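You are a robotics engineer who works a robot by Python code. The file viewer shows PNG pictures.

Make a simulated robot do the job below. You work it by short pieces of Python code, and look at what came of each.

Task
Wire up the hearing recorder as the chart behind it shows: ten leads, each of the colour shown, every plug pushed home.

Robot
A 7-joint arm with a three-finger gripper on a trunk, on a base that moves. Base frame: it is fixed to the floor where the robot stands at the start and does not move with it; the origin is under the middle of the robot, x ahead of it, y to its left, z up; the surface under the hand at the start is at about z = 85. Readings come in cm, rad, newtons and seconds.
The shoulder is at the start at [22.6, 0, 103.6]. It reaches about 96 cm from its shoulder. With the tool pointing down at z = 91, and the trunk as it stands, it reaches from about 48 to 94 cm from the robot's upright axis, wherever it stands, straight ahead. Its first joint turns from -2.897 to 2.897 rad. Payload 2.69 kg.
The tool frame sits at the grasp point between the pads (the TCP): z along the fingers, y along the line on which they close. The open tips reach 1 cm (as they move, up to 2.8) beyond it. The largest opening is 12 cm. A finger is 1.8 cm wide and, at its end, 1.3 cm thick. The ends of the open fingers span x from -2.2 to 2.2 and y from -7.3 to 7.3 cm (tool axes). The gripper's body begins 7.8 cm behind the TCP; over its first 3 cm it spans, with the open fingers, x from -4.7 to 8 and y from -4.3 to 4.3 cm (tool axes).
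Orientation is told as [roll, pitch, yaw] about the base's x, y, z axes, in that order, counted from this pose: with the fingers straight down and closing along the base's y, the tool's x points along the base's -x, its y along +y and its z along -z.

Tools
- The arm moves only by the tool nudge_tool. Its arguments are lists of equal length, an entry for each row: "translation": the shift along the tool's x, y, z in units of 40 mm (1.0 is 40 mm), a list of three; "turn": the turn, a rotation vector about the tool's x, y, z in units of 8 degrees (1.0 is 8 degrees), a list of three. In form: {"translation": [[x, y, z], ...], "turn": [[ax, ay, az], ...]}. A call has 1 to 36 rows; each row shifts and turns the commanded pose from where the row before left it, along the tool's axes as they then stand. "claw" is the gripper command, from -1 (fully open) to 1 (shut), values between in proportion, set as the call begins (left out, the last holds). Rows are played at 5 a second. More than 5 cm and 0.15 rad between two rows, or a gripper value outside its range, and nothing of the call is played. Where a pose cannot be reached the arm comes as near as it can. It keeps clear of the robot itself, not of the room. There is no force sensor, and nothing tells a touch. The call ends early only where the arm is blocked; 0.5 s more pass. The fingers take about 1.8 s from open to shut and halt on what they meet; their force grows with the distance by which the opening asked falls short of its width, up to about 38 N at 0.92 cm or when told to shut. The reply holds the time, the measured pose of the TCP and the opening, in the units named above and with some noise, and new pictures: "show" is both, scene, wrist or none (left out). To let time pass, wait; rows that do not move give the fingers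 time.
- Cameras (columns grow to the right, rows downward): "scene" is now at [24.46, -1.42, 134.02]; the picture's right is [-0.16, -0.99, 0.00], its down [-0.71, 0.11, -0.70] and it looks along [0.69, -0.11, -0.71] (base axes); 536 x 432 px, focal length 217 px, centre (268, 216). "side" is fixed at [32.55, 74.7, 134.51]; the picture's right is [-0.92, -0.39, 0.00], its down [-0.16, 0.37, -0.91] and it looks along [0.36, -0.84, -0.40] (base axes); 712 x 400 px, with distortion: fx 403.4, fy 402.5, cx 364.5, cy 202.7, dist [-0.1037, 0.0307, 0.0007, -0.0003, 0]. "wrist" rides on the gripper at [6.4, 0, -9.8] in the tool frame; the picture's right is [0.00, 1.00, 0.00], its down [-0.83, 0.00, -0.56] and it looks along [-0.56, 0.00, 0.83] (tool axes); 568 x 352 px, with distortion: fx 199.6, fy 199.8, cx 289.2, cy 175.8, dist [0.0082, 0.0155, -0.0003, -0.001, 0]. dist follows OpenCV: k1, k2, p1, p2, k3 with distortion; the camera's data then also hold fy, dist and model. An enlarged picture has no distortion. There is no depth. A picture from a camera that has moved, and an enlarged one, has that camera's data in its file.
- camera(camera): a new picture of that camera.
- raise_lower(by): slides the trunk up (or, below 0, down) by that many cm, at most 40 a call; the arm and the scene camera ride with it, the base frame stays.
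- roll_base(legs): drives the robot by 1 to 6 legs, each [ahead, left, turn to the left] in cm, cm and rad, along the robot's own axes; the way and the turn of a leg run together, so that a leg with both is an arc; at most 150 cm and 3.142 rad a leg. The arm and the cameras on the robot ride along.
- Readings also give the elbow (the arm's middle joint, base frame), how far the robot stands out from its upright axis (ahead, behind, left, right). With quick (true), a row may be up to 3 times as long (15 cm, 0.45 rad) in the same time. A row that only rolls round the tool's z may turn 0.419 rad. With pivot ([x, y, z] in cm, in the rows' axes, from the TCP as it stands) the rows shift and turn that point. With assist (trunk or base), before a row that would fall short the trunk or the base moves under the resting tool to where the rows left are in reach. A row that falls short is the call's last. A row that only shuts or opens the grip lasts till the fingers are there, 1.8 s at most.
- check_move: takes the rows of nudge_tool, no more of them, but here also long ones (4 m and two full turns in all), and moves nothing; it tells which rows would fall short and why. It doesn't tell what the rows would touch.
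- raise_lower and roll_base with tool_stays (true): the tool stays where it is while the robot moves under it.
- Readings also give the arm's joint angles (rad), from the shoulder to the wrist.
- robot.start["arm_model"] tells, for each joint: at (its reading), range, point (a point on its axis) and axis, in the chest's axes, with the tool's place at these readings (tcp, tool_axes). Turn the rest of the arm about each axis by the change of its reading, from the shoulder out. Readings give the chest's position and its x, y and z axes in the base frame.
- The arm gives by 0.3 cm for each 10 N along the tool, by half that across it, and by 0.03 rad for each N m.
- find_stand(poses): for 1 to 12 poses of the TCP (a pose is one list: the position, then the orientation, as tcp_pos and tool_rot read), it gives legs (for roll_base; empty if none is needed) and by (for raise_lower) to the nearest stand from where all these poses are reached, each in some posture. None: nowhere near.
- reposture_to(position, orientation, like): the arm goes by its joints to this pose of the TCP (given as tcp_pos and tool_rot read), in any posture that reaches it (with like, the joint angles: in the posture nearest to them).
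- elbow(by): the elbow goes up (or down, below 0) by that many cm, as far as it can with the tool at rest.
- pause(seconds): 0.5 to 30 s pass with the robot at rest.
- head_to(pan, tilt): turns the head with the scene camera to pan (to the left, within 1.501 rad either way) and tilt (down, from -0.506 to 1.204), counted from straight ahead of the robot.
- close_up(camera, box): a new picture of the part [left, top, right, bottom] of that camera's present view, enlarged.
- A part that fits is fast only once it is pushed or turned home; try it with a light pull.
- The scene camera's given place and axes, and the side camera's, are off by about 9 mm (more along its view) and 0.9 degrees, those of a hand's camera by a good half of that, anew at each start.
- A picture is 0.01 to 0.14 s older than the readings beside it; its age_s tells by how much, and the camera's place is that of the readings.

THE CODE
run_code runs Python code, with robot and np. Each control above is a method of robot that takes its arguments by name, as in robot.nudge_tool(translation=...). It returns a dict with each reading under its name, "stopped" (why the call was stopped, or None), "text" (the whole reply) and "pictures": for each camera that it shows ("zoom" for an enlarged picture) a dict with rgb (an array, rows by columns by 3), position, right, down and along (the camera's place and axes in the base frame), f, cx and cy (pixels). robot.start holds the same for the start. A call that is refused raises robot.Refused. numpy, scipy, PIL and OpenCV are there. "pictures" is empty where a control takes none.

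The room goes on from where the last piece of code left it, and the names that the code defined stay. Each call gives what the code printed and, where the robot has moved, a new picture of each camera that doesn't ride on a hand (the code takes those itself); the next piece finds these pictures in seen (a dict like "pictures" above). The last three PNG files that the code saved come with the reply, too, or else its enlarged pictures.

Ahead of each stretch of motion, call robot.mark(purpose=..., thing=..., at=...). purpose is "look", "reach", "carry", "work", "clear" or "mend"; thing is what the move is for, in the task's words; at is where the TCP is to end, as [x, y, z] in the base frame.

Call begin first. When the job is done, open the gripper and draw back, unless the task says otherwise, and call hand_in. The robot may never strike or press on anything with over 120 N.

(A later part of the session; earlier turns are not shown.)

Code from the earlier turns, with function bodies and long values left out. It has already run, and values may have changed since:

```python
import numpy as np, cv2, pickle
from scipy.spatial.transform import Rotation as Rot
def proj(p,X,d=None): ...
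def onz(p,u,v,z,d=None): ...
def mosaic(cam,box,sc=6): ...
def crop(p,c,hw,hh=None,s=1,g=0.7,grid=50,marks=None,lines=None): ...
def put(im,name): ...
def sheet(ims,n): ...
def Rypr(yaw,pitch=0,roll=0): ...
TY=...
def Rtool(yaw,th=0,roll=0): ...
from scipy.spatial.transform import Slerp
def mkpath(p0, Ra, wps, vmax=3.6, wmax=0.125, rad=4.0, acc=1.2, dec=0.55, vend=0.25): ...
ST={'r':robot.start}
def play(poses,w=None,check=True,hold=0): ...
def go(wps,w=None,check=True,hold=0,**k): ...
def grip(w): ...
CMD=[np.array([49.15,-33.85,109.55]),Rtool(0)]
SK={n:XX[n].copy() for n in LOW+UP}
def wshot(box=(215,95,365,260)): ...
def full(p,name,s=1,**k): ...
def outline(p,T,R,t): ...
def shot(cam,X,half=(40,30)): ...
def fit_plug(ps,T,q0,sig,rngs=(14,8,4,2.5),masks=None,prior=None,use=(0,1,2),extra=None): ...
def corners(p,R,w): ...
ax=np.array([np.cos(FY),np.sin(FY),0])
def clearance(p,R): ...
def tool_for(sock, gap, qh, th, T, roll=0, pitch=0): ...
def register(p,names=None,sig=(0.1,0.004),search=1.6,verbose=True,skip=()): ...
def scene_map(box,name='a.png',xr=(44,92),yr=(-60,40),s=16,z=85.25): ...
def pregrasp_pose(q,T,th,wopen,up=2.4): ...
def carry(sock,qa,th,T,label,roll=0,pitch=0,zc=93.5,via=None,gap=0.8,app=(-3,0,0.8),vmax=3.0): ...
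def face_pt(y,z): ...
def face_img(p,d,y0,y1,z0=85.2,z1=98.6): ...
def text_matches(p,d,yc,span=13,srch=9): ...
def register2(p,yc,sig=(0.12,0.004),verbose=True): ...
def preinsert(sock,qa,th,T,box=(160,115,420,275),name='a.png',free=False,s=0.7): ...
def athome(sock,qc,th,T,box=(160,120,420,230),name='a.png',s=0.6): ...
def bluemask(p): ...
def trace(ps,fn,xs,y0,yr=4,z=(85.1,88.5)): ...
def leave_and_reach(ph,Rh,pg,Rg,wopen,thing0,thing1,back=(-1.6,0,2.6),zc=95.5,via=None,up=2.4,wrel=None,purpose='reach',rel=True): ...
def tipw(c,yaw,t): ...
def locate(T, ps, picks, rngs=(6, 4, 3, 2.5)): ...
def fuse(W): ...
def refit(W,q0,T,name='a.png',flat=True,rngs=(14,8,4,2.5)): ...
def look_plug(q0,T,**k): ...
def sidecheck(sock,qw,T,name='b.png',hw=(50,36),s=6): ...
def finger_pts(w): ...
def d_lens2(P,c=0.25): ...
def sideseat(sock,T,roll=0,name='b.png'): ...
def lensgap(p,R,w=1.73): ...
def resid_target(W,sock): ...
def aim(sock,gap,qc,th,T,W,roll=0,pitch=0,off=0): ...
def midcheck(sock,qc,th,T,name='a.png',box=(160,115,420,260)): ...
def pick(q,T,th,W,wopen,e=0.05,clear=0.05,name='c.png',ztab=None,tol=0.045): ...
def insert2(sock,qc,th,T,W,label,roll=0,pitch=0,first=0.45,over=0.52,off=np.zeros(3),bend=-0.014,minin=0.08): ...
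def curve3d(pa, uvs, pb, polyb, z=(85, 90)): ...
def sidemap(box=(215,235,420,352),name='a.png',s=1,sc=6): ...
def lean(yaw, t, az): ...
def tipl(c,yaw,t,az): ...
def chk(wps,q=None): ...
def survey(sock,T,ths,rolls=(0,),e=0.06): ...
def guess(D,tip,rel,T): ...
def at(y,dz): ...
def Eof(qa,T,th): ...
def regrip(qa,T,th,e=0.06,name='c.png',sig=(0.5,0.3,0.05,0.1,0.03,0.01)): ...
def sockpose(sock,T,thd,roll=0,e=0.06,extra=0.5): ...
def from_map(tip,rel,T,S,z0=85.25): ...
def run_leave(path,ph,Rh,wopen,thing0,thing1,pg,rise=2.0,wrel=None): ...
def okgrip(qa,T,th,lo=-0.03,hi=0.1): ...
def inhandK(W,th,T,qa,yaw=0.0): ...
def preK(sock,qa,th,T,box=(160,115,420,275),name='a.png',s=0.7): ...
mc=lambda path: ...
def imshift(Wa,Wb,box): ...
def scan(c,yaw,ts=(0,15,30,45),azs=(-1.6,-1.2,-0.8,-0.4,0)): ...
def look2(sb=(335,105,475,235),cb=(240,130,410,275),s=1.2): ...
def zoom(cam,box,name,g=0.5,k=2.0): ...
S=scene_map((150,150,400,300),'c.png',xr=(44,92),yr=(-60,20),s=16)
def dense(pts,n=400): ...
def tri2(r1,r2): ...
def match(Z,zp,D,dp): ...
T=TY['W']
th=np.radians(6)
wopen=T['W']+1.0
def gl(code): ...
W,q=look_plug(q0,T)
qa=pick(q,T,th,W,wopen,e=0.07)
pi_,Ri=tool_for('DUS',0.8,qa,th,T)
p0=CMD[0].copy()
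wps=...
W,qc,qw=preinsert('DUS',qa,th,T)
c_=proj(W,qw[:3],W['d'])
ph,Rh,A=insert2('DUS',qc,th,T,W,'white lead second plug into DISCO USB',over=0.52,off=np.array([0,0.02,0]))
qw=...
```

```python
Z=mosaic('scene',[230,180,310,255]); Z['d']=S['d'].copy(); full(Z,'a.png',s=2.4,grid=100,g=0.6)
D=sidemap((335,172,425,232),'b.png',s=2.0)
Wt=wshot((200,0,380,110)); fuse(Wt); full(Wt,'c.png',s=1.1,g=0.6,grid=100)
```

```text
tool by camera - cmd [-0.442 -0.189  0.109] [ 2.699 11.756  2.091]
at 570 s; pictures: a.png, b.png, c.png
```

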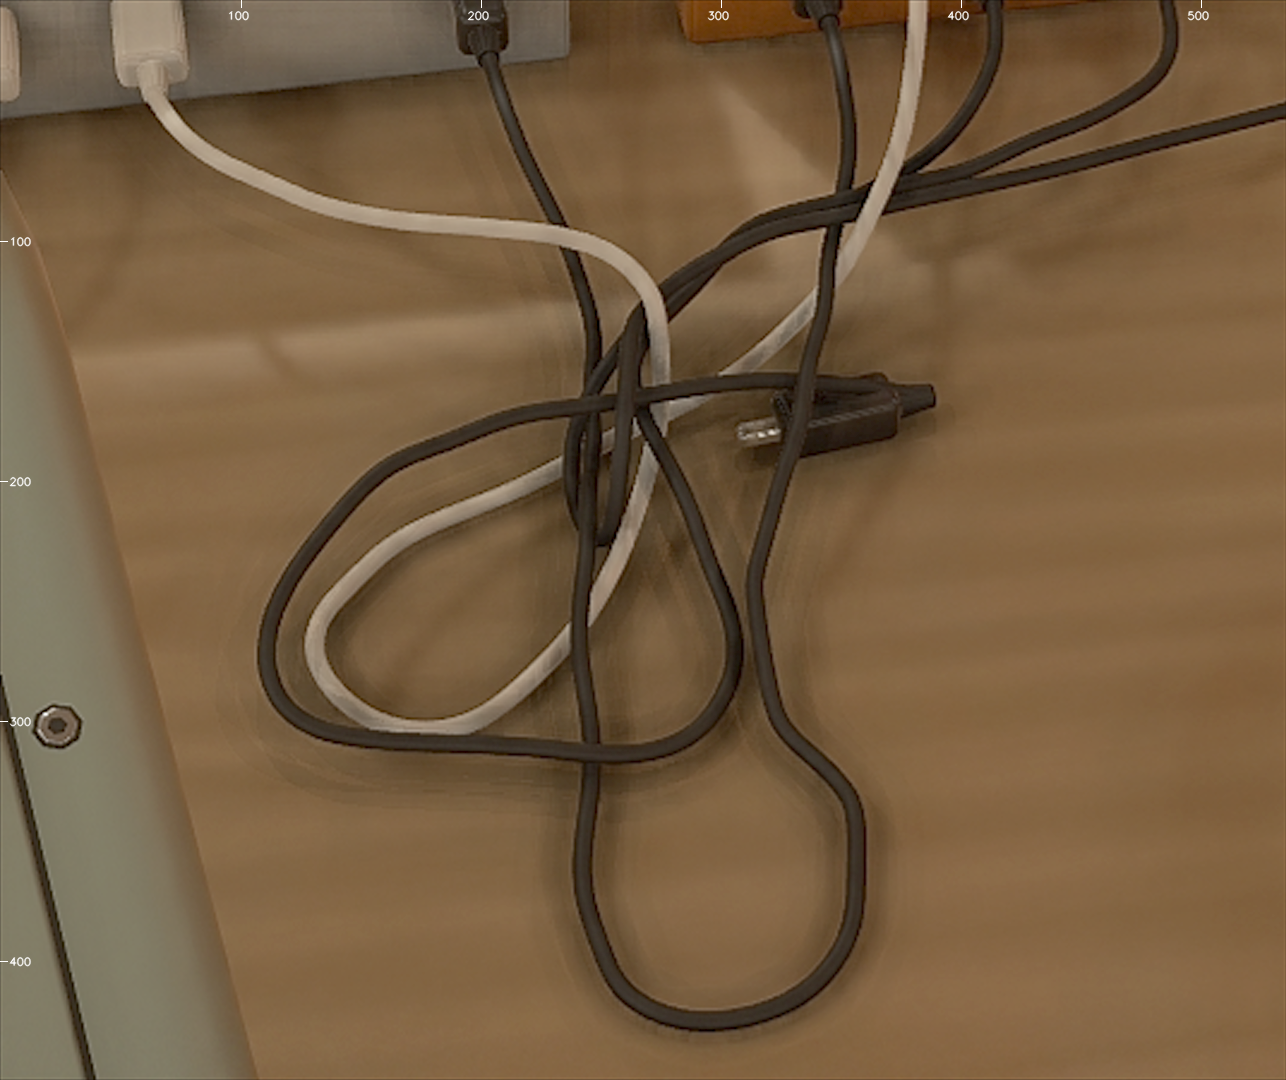

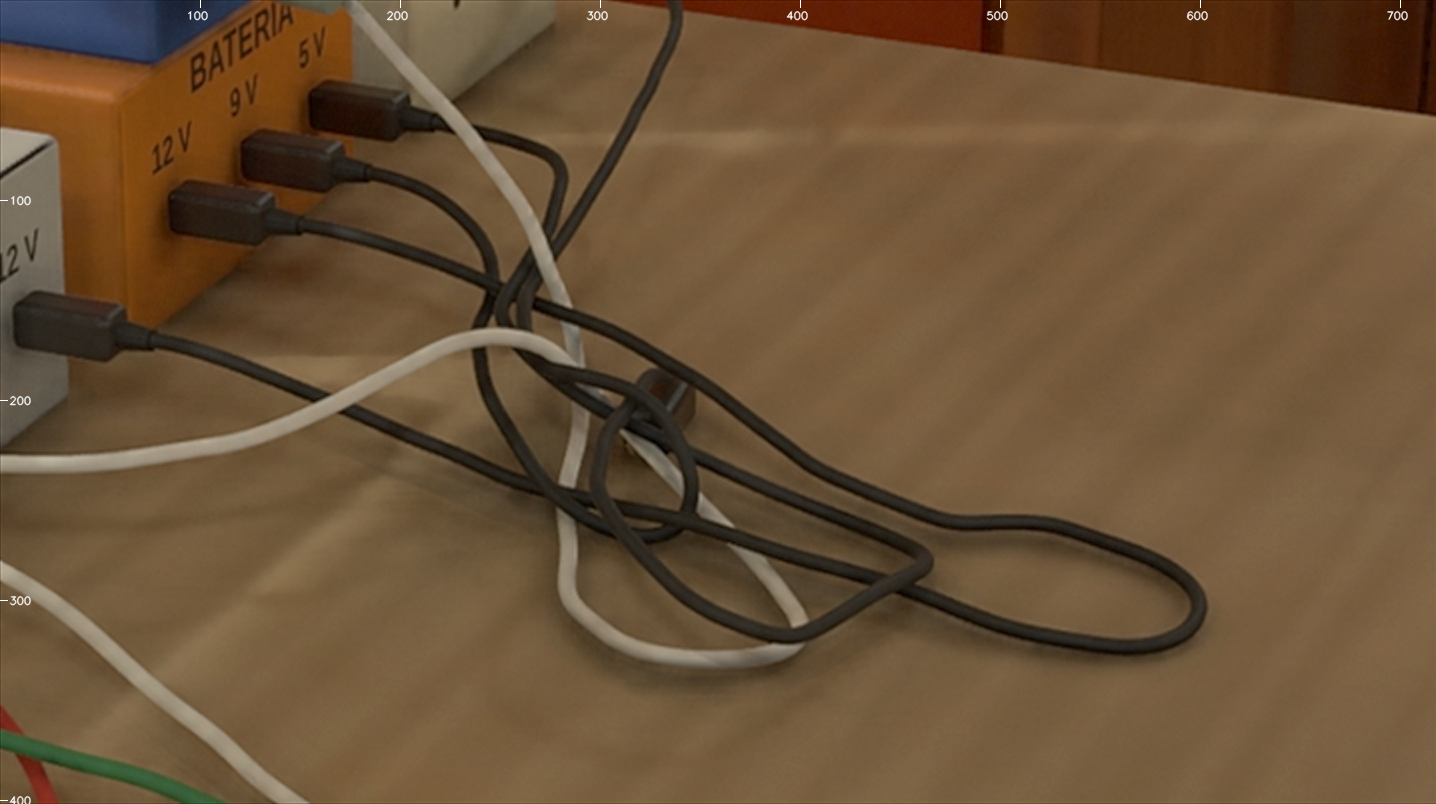

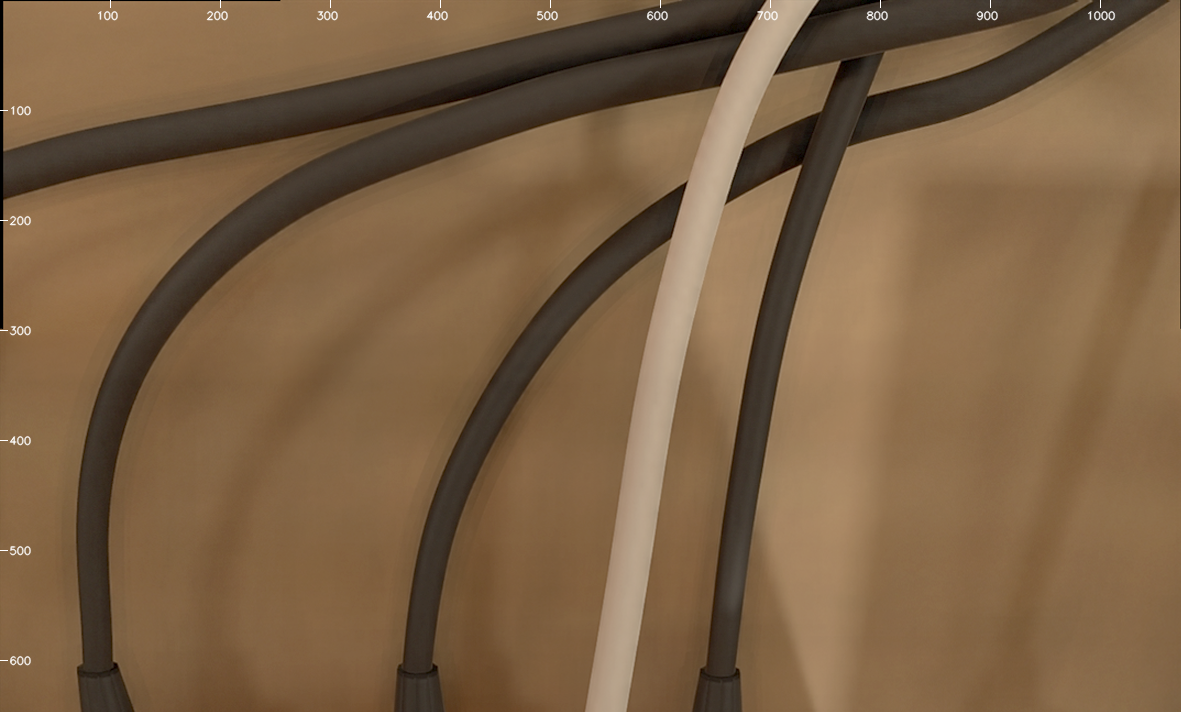

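```python
print('K6');match(Z,np.array([(880,386),(820,382),(760,380),(720,383),(680,389),(640,396),(600,403),(500,420),(400,460),(320,535),(270,630)])/2.4,D,np.array([(665,385),(640,395),(618,412),(602,450),(598,495),(620,540),(680,595),(750,628),(810,632)])/2)
print('K4');match(Z,np.array([(845,140),(830,250),(820,330),(805,385),(790,460),(765,540),(757,600)])/2.4,D,np.array([(400,248),(480,277),(550,308),(620,335),(700,380),(760,428),(820,472),(900,507)])/2)
print('W3s');match(Z,np.array([(600,243),(650,290),(661,350),(660,400),(652,460),(630,530),(590,615)])/2.4,D,np.array([(440,348),(490,335),(540,345),(580,375),(620,420),(660,460),(720,520),(770,580)])/2)
print('W4s');match(Z,np.array([(880,195),(850,255),(810,310),(760,355),(700,395),(600,447),(500,495)])/2.4,D,np.array([(500,180),(540,240),(565,300),(578,360),(582,410),(572,470),(568,540)])/2)
print('Ka');match(Z,np.array([(800,222),(720,258),(660,305),(635,345),(627,400),(622,460),(615,520)])/2.4,D,np.array([(530,290),(525,330),(545,362),(590,375),(640,390),(675,430),(692,480),(680,525)])/2)
print('K5');match(Z,np.array([(645,415),(680,475),(710,550),(735,640)])/2.4,D,np.array([(540,365),(590,402),(650,437),(750,482),(850,522),(920,555)])/2)
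print('relief',onz(Z,935/2.4,395/2.4,85.6,Z['d']),'tip',onz(Z,738/2.4,433/2.4,85.6,Z['d']))
Zc=shot('scene',np.array([74,-26,86.5]),(20,14)); Dc=shot('side',np.array([74,-26,86.5]),(20,14))
put(sheet([crop(Zc,proj(Zc,np.array([74,-26,86.5]),Zc['d']),110,70,s=3.5,g=0.5,grid=0),crop(Dc,proj(Dc,np.array([74,-26,86.5]),Dc['d']),80,70,s=3.5,g=0.5,grid=0)],2),'a.png')
```

```text
K6
[367. 161.] [([74.31, -29.16, 85.62], np.float64(0.0), [326.0, 195.0]), ([75.47, -29.47, 84.5], np.float64(0.0), [307.0, 209.0])]
[342. 159.] [([74.4, -27.8, 85.84], np.float64(0.06), [314.0, 201.0])]
[317. 158.] [([73.83, -26.31, 86.58], np.float64(0.17), [314.0, 201.0])]
[300. 160.] [([73.42, -25.34, 87.04], np.float64(0.15), [314.0, 201.0])]
[283. 162.] [([73.0, -24.38, 87.46], np.float64(0.06), [314.0, 201.0])]
[267. 165.] [([72.18, -23.37, 88.22], np.float64(0.0), [322.0, 197.0]), ([72.92, -23.49, 87.51], np.float64(0.0), [308.0, 207.0])]
[250. 168.] [([71.38, -22.4, 88.92], np.float64(0.0), [330.0, 193.0]), ([72.71, -22.58, 87.64], np.float64(0.0), [305.0, 212.0])]
[208. 175.] [([70.31, -20.19, 89.94], np.float64(0.2), [332.0, 193.0]), ([71.95, -20.34, 88.22], np.float64(0.01), [302.0, 221.0])]
[167. 192.] [([71.19, -18.14, 88.15], np.float64(0.01), [299.0, 243.0])]
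[133. 223.] [([69.72, -16.3, 87.71], np.float64(0.01), [313.0, 274.0])]
[112. 262.] [([67.63, -15.07, 87.3], np.float64(0.0), [346.0, 301.0])]
K4
[352.  58.] [([80.15, -29.5, 87.99], np.float64(0.01), [223.0, 131.0])]
[346. 104.] [([76.72, -28.44, 87.69], np.float64(0.01), [276.0, 155.0])]
[342. 138.] [([74.3, -27.72, 87.54], np.float64(0.0), [315.0, 170.0])]
[335. 160.] [([72.8, -27.09, 87.38], np.float64(0.01), [339.0, 182.0])]
[329. 192.] [([71.09, -26.43, 86.87], np.float64(0.0), [366.0, 203.0])]
[319. 225.] [([69.31, -25.55, 86.37], np.float64(0.01), [394.0, 225.0])]
[315. 250.] [([67.98, -25.14, 85.99], np.float64(0.01), [416.0, 240.0])]
W3s
[250. 101.] [([76.2, -23.15, 89.11], np.float64(0.0), [243.0, 168.0])]
[271. 121.] [([75.02, -24.06, 88.63], np.float64(0.01), [273.0, 174.0])]
[275. 146.] [([73.93, -24.11, 87.85], np.float64(0.01), [294.0, 192.0])]
[275. 167.] [([73.07, -23.95, 87.17], np.float64(0.0), [309.0, 209.0])]
[272. 192.] [([71.92, -23.58, 86.52], np.float64(0.01), [328.0, 228.0])]
[262. 221.] [([70.49, -22.86, 85.95], np.float64(0.0), [350.0, 250.0])]
[246. 256.] [([68.75, -21.72, 85.33], np.float64(0.0), [375.0, 278.0])]
W4s
[367.  81.] [([77.41, -29.7, 88.56], np.float64(0.0), [274.0, 128.0])]
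[354. 106.] [([76.53, -28.86, 87.66], np.float64(0.01), [283.0, 153.0])]
[338. 129.] [([75.78, -27.82, 86.82], np.float64(0.01), [289.0, 178.0])]
[317. 148.] [([75.12, -26.56, 86.23], np.float64(0.01), [291.0, 200.0])]
[292. 165.] [([74.63, -25.11, 85.69], np.float64(0.0), [289.0, 223.0])]
[250. 186.] [([73.9, -22.73, 85.16], np.float64(0.0), [283.0, 254.0])]
[208. 206.] [([72.73, -20.33, 85.43], np.float64(0.31), [284.0, 270.0])]
Ka
[333.  92.] [([77.15, -27.82, 88.25], np.float64(0.0), [264.0, 147.0])]
[300. 108.] [([76.35, -25.85, 88.15], np.float64(0.0), [263.0, 166.0])]
[275. 127.] [([75.08, -24.29, 88.12], np.float64(0.0), [274.0, 182.0])]
[265. 144.] [([73.59, -23.49, 88.39], np.float64(0.01), [296.0, 188.0])]
[261. 167.] [([71.98, -23.06, 88.33], np.float64(0.01), [323.0, 197.0])]
[259. 192.] [([71.04, -22.79, 87.51], np.float64(0.0), [339.0, 219.0])]
[256. 217.] [([70.6, -22.56, 86.19], np.float64(0.0), [346.0, 247.0])]
K5
[269. 173.] [([72.62, -23.54, 87.22], np.float64(0.0), [315.0, 213.0])]
[283. 198.] [([71.43, -24.1, 86.47], np.float64(0.01), [342.0, 227.0])]
[296. 229.] [([69.71, -24.45, 85.84], np.float64(0.01), [378.0, 242.0])]
[306. 267.] [([67.59, -24.61, 85.28], np.float64(0.0), [420.0, 259.0])]
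relief [ 73.836 -30.317  85.6  ] tip [ 73.377 -25.746  85.6  ]
at 570 s; pictures: a.png
```

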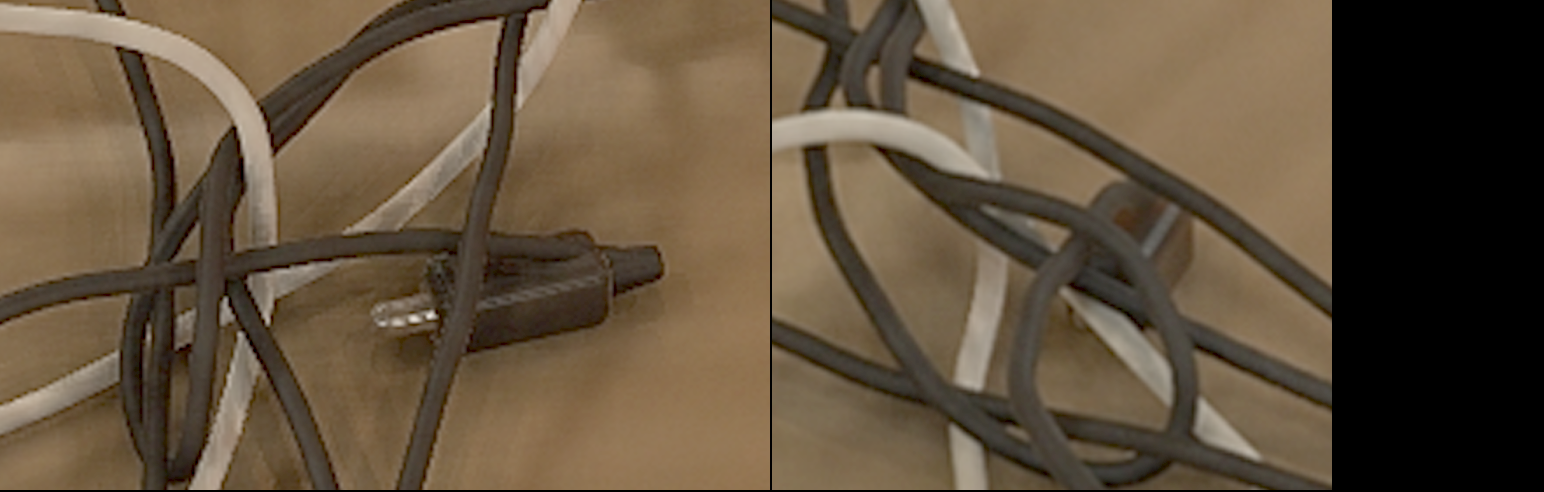

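```python
TK=TY['K']
qk=guess(Z,(738/2.4,433/2.4),(935/2.4,395/2.4),TK); qk,inf=fit_plug([Z],TK,qk,(1,1,0.03,0.3,0.03,0.1),rngs=(5,3,2.5)); print(qk,inf)
yk=np.radians(98); Rk=Rtool(yk,np.radians(-8)); print(Rk)
tipat=lambda c,R:np.array(c,float)-R[:,2]*2.695
pg=tipat([73.45,-27.0,86.5],Rk); pv=tipat([73.9,-30.3,88.4],Rk)
mid=Slerp([0,1],Rot.from_matrix([Rh,Rk]))
wps=[(ph+[-1.6,0,2.6],Rh),(np.array([79.5,-31.5,99.5]),mid(0.35).as_matrix()),(np.array([74.5,-30.4,96.0]),mid(0.88).as_matrix()),(pv,Rk)]
chk(wps+[(pg,Rk)])
path=mkpath(ph-ax*0.04,Rh,wps,vmax=2.6,wmax=0.135,rad=2.5,acc=0.7,dec=0.45); print(len(path))
r=run_leave(path,ph,Rh,1.9,'white lead plug in DISCO USB','black lead (BATERIA 5V - DISCO 5V)',pg,wrel=2.6)
qs=sideseat('DUS',TY['W'])
W=wshot((215,85,365,235)); fuse(W)
pts=[(73.5,-26.2,86.9),(73.3,-25.3,87.15),(73.0,-24.4,87.46),(74.3,-27.72,87.54),(72.8,-27.09,87.38),(71.09,-26.43,86.87),(75.78,-27.82,86.82)]
full(W,'a.png',s=1.1,marks=[proj(W,np.array(p),W['d']) for p in pts],lines=outline(W,TK,Rypr(*qk[3:]),qk[:3]),g=0.5,grid=100)
```

```text
len 4.597626725049421 model 4.465439635598612
[ 73.456 -26.641  85.561   1.702  -0.001  -0.001] (66, 0.15)
[[ 0.138 -0.99   0.019]
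 [-0.981 -0.139 -0.138]
 [ 0.139  0.    -0.99 ]]
[ 84.  -31.8  99.5] [-0.32  1.87  1.47  1.14 -1.73 -1.71 -0.87] 0.0 0.29
[ 79.5 -31.5  99.5] [-0.42  1.88  1.43  1.32 -1.82 -1.72 -1.56] 0.0 0.29
[ 74.5 -30.4  96. ] [-0.58  1.84  1.43  1.59 -1.89 -1.59 -2.56] 0.0 0.32
[ 73.8 -29.9  91.1] [-0.63  1.83  1.52  1.68 -1.88 -1.46 -2.77] 0.0 0.24
[ 73.4 -26.6  89.2] [-0.72  1.8   1.54  1.74 -1.86 -1.44 -2.73] 0.0 0.27
19
t 571.2 tcp [ 83.25 -32.04  99.4 ] err [ 0.056 -0.263  0.195] rot err [ 0.007 -0.007 -0.003] w 2.61 q [-0.34  1.92  1.54  1.19 -1.81 -1.66 -0.91] 
t 575.0 tcp [ 73.9  -30.03  91.25] err [ 0.052 -0.101  0.181] rot err [ 0.002  0.    -0.001] w 1.93 q [-0.63  1.9   1.58  1.68 -1.95 -1.4  -2.74] 
DUS gap -0.068 [ 0.068  0.    -0.     0.     0.    -0.021] (51, 0.1)
tool by camera - cmd [ 0.127 -0.143  0.102] [3.267 0.426 1.644]
at 575 s; pictures: scene, side, b.png, a.png
```

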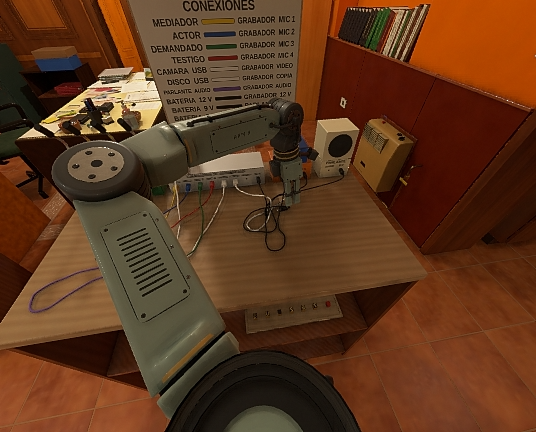

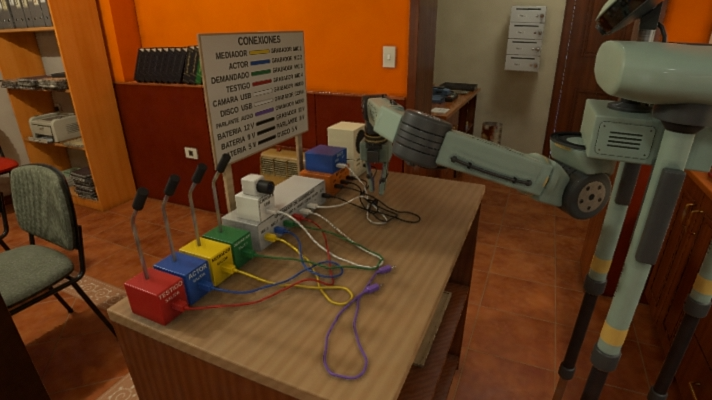

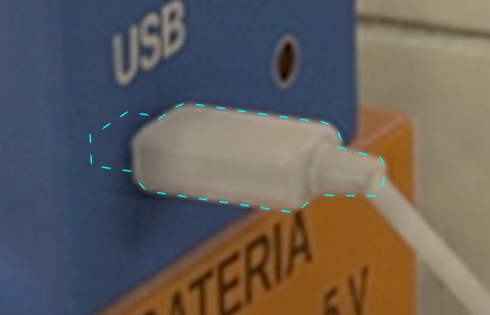

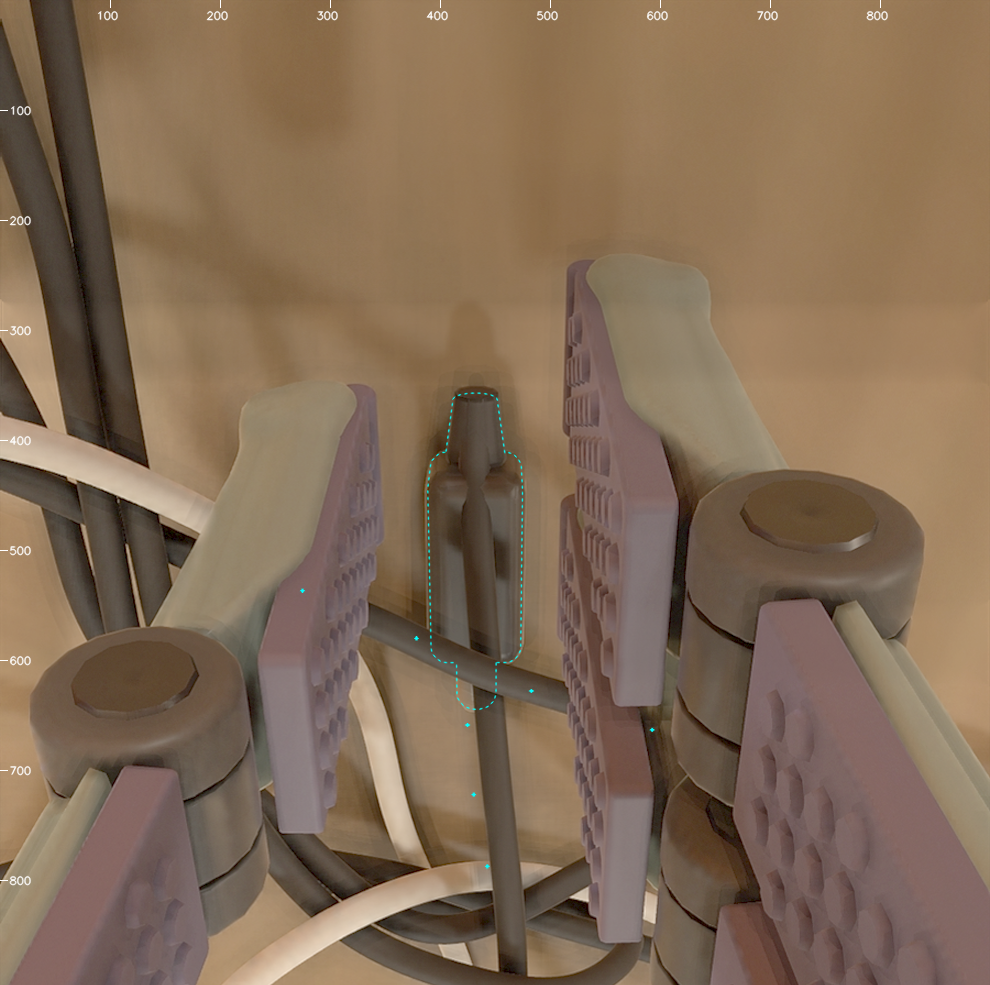

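```python
match(Z,np.array([(880,386),(850,384),(820,382),(790,381),(760,380),(720,383),(680,389)])/2.4,W,np.array([(476,480),(478,540),(482,600),(486,660),(492,730),(500,810),(508,890),(513,960)])/1.1)
print(np.round(corners(pg,Rk,1.9),2))
```

```text
[367. 161.] [([73.74, -29.01, 86.17], np.float64(0.0), [433.0, 457.0])]
[354. 160.] [([73.61, -28.29, 86.47], np.float64(0.0), [436.0, 514.0])]
[342. 159.] [([73.46, -27.57, 86.78], np.float64(0.0), [440.0, 571.0])]
[329. 159.] [([73.31, -26.87, 87.06], np.float64(0.0), [444.0, 626.0])]
[317. 158.] [([73.14, -26.16, 87.35], np.float64(0.01), [449.0, 680.0])]
[300. 160.] [([72.92, -25.24, 87.61], np.float64(0.0), [456.0, 747.0])]
[283. 162.] [([72.71, -24.32, 87.78], np.float64(0.0), [462.0, 807.0])]
[[ 74.52 -27.76  86.58]
 [ 75.8  -27.58  86.58]
 [ 74.27 -25.99  86.33]
 [ 75.56 -25.81  86.33]
 [ 72.81 -29.3   86.76]
 [ 71.53 -29.48  86.76]
 [ 72.57 -27.53  86.51]
 [ 71.28 -27.71  86.51]
 [ 72.46 -26.75  86.4 ]
 [ 71.17 -26.93  86.4 ]
 [ 72.21 -24.98  86.15]
 [ 70.92 -25.16  86.15]]
at 575 s; pictures: none, as the robot has not moved
```

```python
pg=tipat([73.3,-27.2,86.42],Rk); p1=tipat([73.72,-29.7,86.55],Rk)
robot.mark(purpose='reach',thing='black lead (BATERIA 5V - DISCO 5V)',at=pg.tolist())
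r=play(mkpath(CMD[0],CMD[1],[(p1,Rk),(pg,Rk)],vmax=0.7,rad=0.7,acc=0.3,dec=0.25,vend=0.15))
W=wshot((215,85,365,235)); fuse(W); full(W,'a.png',s=1.0,g=0.5,grid=100)
Xc=np.array([73.5,-26.5,87.0]); Zc=shot('scene',Xc,(25,18)); Dc=shot('side',Xc,(20,14))
put(sheet([crop(Zc,proj(Zc,Xc,Zc['d']),110,80,s=3.5,g=0.5,grid=0),crop(Dc,proj(Dc,Xc,Dc['d']),90,80,s=3.5,g=0.5,grid=0)],2),'b.png')
```

```text
t 576.9 tcp [ 73.28 -27.08  89.23] err [ 0.032 -0.251  0.141] rot err [ 0.002 -0.003 -0.003] w 1.93 q [-0.71  1.86  1.59  1.74 -1.91 -1.38 -2.72] 
tool by camera - cmd [ 0.166 -0.198  0.184] [ 1.705 -0.903  0.717]
at 577 s; pictures: scene, side, a.png, b.png
```

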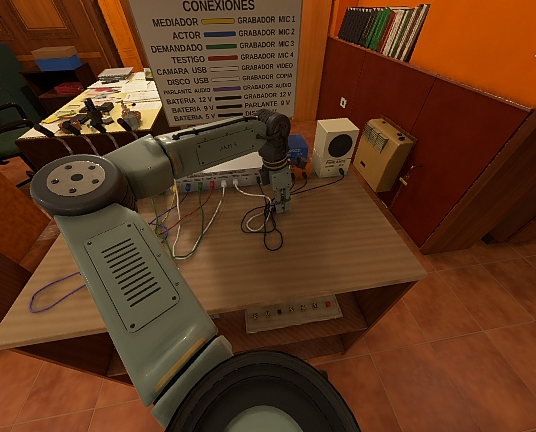

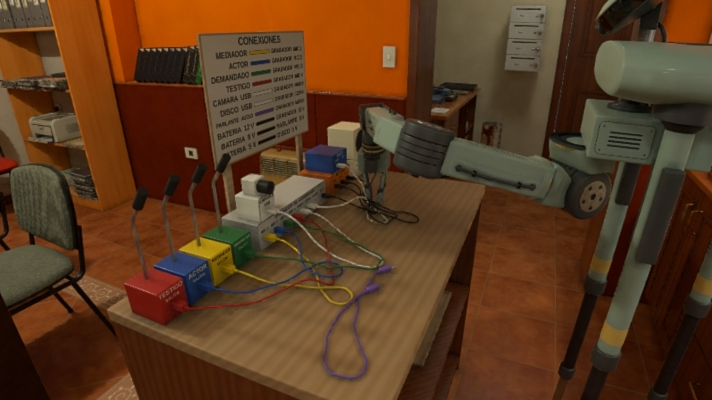

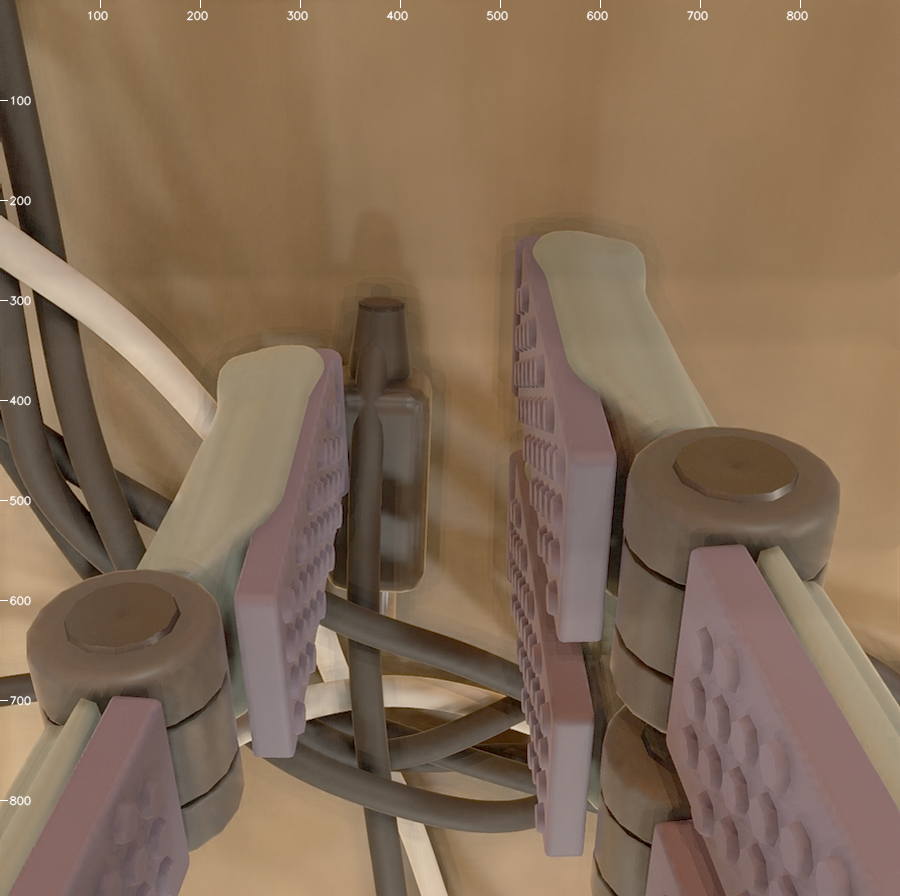

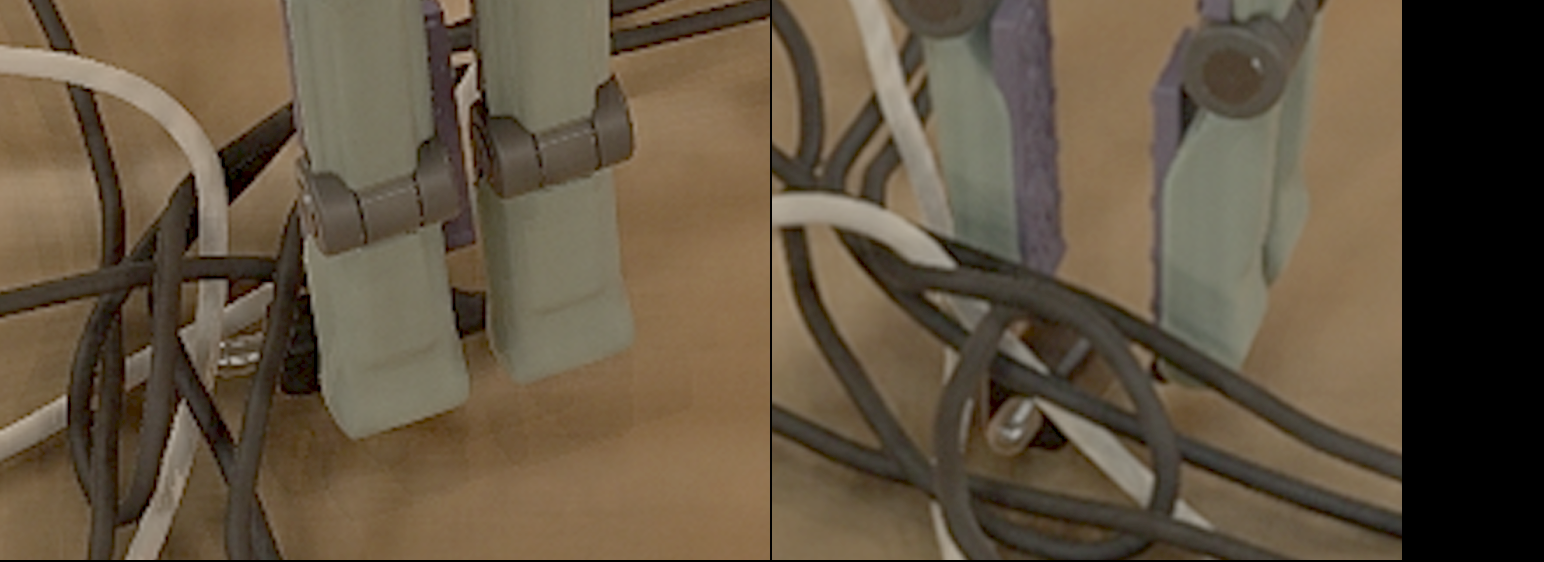

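```python
qk=guess(W,(379,640),(381,305),TK); qk[:2]=onz(W,381,305,85.6,W['d'])[:2]+(TK['L']+TK['rl'])*np.array([np.cos(qk[3]),np.sin(qk[3])])
qk,inf=fit_plug([W,Dc],TK,qk,(1,1,0.03,0.2,0.03,0.05),rngs=(8,5,3)); print(qk,inf)
full(W,'a.png',s=0.9,lines=outline(W,TK,Rypr(*qk[3:]),qk[:3]),g=0.5,grid=100)
print(ST['r']['tcp_pos'],CMD[0]+Rk[:,2]*2.695)
for u_ in [(215,420),(150,345),(322,640),(335,680)]: print(u_,[np.round(onz(W,*u_,z_,W['d']),2).tolist() for z_ in (85.5,86.5,87.5)])
```

```text
len 4.6375204330491036 model 4.465439635598612
[ 73.741 -24.78   85.562   1.66    0.002   0.001] (281, 0.28)
[73.28, -27.08, 89.23] [ 73.3  -27.2   86.42]
(215, 420) [[75.98, -26.63, 85.5], [75.83, -27.02, 86.5], [75.67, -27.41, 87.5]]
(150, 345) [[76.82, -27.49, 85.5], [76.6, -27.82, 86.5], [76.38, -28.15, 87.5]]
(322, 640) [[74.38, -23.62, 85.5], [74.33, -24.22, 86.5], [74.29, -24.82, 87.5]]
(335, 680) [[74.14, -23.0, 85.5], [74.11, -23.64, 86.5], [74.09, -24.29, 87.5]]
at 577 s; pictures: a.png
```

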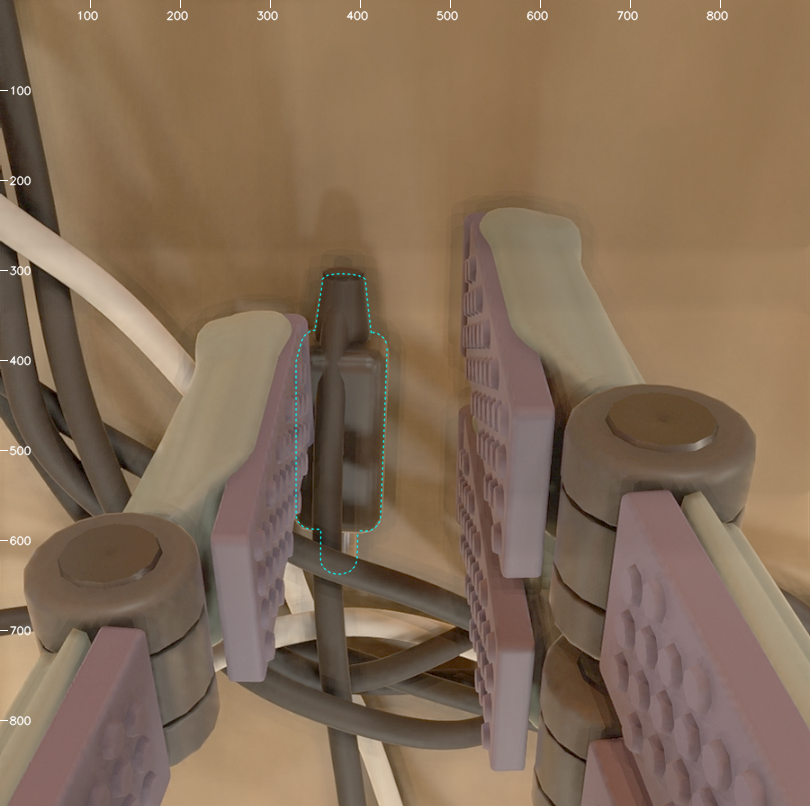

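```python
p1=tipat([73.85,-27.25,85.55],Rk)
robot.mark(purpose='reach',thing='black lead second plug (to DISCO 5V)',at=p1.tolist())
play(mkpath(CMD[0],CMD[1],[(CMD[0]+[0.45,0,-0.2],Rk),(p1,Rk)],vmax=0.6,rad=0.3,acc=0.3,dec=0.25,vend=0.15))
r=grip(0.7); print(r['width'])
W=wshot((235,110,345,215)); fuse(W); full(W,'a.png',s=1.0,g=0.5,grid=100)
```

```text
t 577.9 tcp [ 74.11 -26.94  88.94] err [ 0.312 -0.061  0.721] rot err [ 0.004 -0.014 -0.004] w 1.97 q [-0.7   1.87  1.61  1.72 -1.9  -1.36 -2.7 ] 
t 579.0 tcp [ 73.92 -27.1   88.37] err [ 0.122 -0.221  0.151] rot err [ 0.003 -0.003 -0.004] w 1.33 q [-0.7   1.86  1.61  1.73 -1.9  -1.36 -2.71] 
1.33
tool by camera - cmd [-0.038 -0.001  0.066] [ 4.383 -2.021  1.825]
at 579 s; pictures: scene, side, a.png
```

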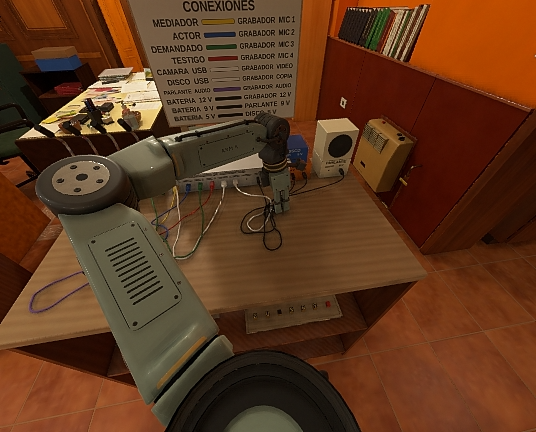

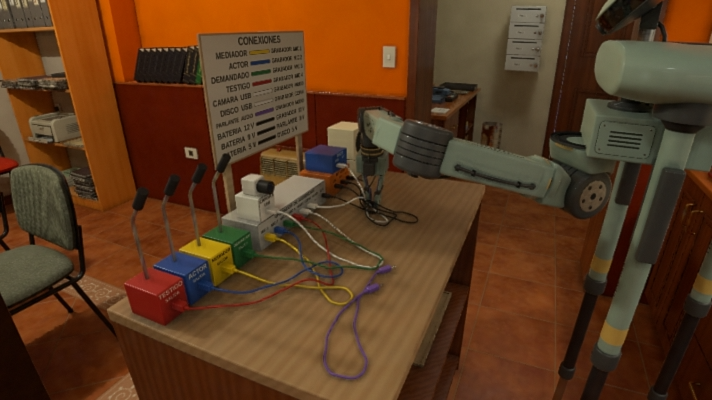

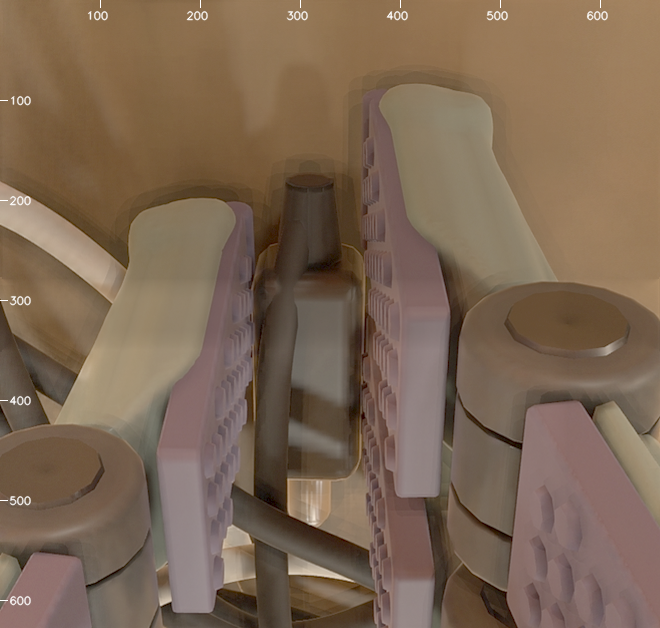

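```python
p0=CMD[0].copy(); p2=p0+[-0.3,-13.0,0]
wps=[(p0+[0.1,-1.5,0.25],Rk),(p2+[0,1.5,0.25],Rk),(p2,Rk)]
chk(wps)
robot.mark(purpose='carry',thing='black lead second plug, out of the tangle',at=p2.tolist())
r=go(wps,vmax=1.3,rad=1,acc=0.35,dec=0.35); print(r['width'])
W=wshot((215,110,365,260)); fuse(W); full(W,'a.png',s=0.9,g=0.5,grid=100)
Z=mosaic('scene',[230,170,345,255]); Z['d']=S['d'].copy(); full(Z,'b.png',s=1.8,grid=100,g=0.6)
```

```text
[ 73.9 -28.4  88.5] [-0.67  1.79  1.55  1.71 -1.85 -1.43 -2.75] 0.0 0.25
[ 73.5 -38.4  88.5] [-0.43  1.82  1.61  1.61 -1.86 -1.39 -2.87] 0.0 0.13
[ 73.5 -39.9  88.2] [-0.39  1.83  1.62  1.59 -1.86 -1.38 -2.89] 0.0 0.11
t 582.0 tcp [ 73.5  -39.93  88.21] err [ 0.002 -0.051 -0.009] rot err [ 0.005 -0.002 -0.002] w 0.71 q [-0.39  1.86  1.65  1.58 -1.89 -1.36 -2.88] 
0.71
tool by camera - cmd [ 0.054 -0.039 -0.03 ] [6.549 2.063 2.884]
at 582 s; pictures: scene, side, a.png, b.png
```

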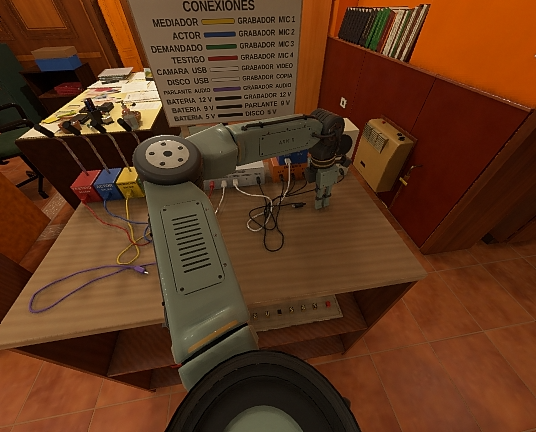

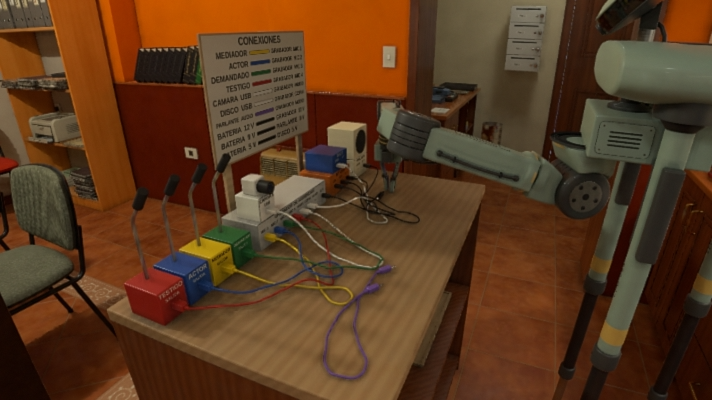

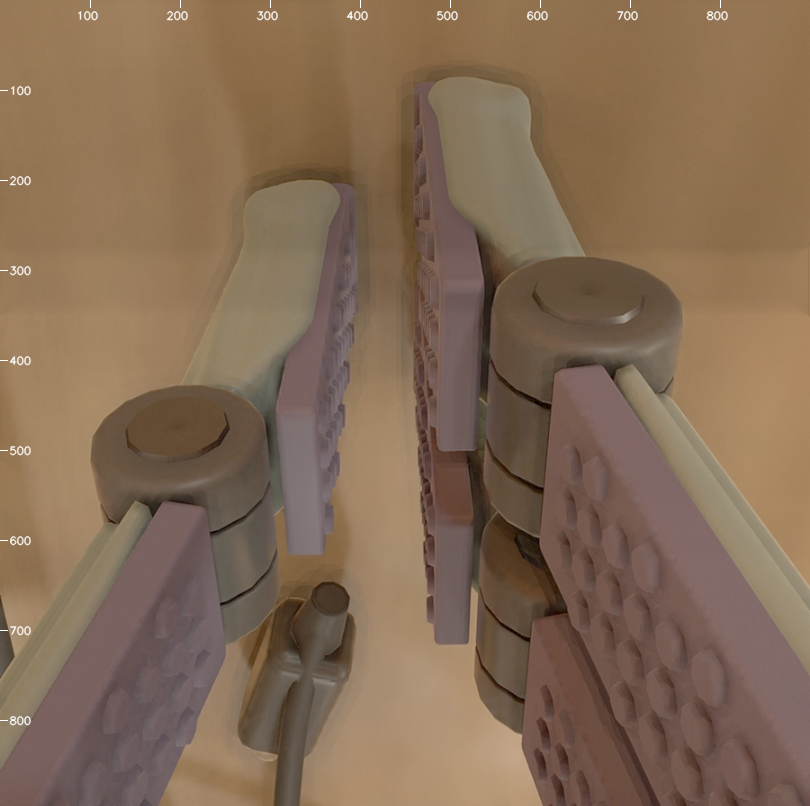

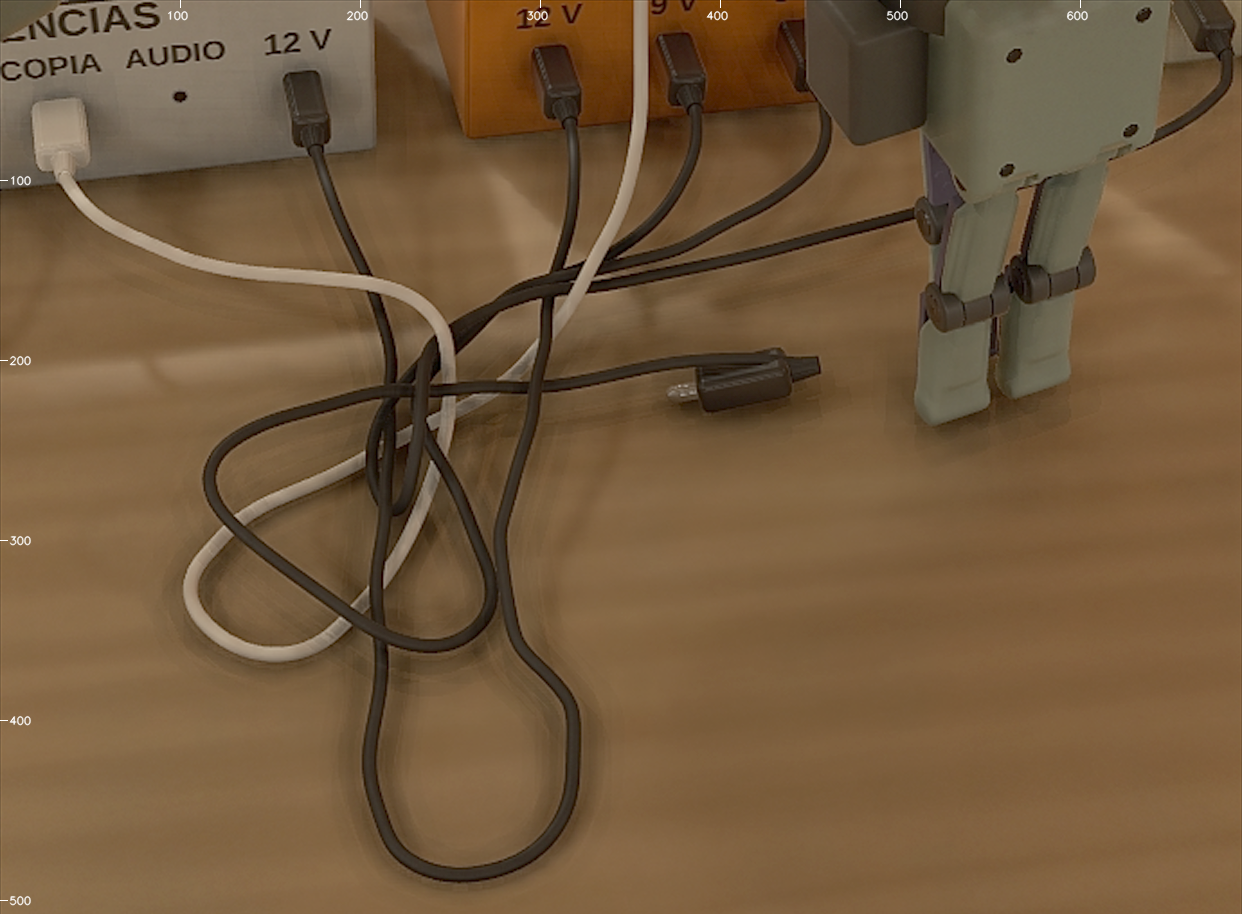

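```python
W=wshot((225,170,335,330)); fuse(W); full(W,'a.png',s=1.0,g=0.5,grid=100)
qk=guess(Z,(668/1.8,393/1.8),(820/1.8,366/1.8),TK); qk,inf=fit_plug([Z,W],TK,qk,(1,1,0.03,0.3,0.03,0.1),rngs=(5,3,2.5)); print(qk,inf)
D=sidemap((335,172,425,232),'b.png',s=1.8)
```

```text
tool by camera - cmd [ 0.054 -0.039 -0.03 ] [6.549 2.063 2.884]
len 4.8214128715948785 model 4.465439635598612
[ 74.305 -31.909  85.561   1.649   0.011  -0.034] (169, 0.31)
at 582 s; pictures: a.png, b.png
```

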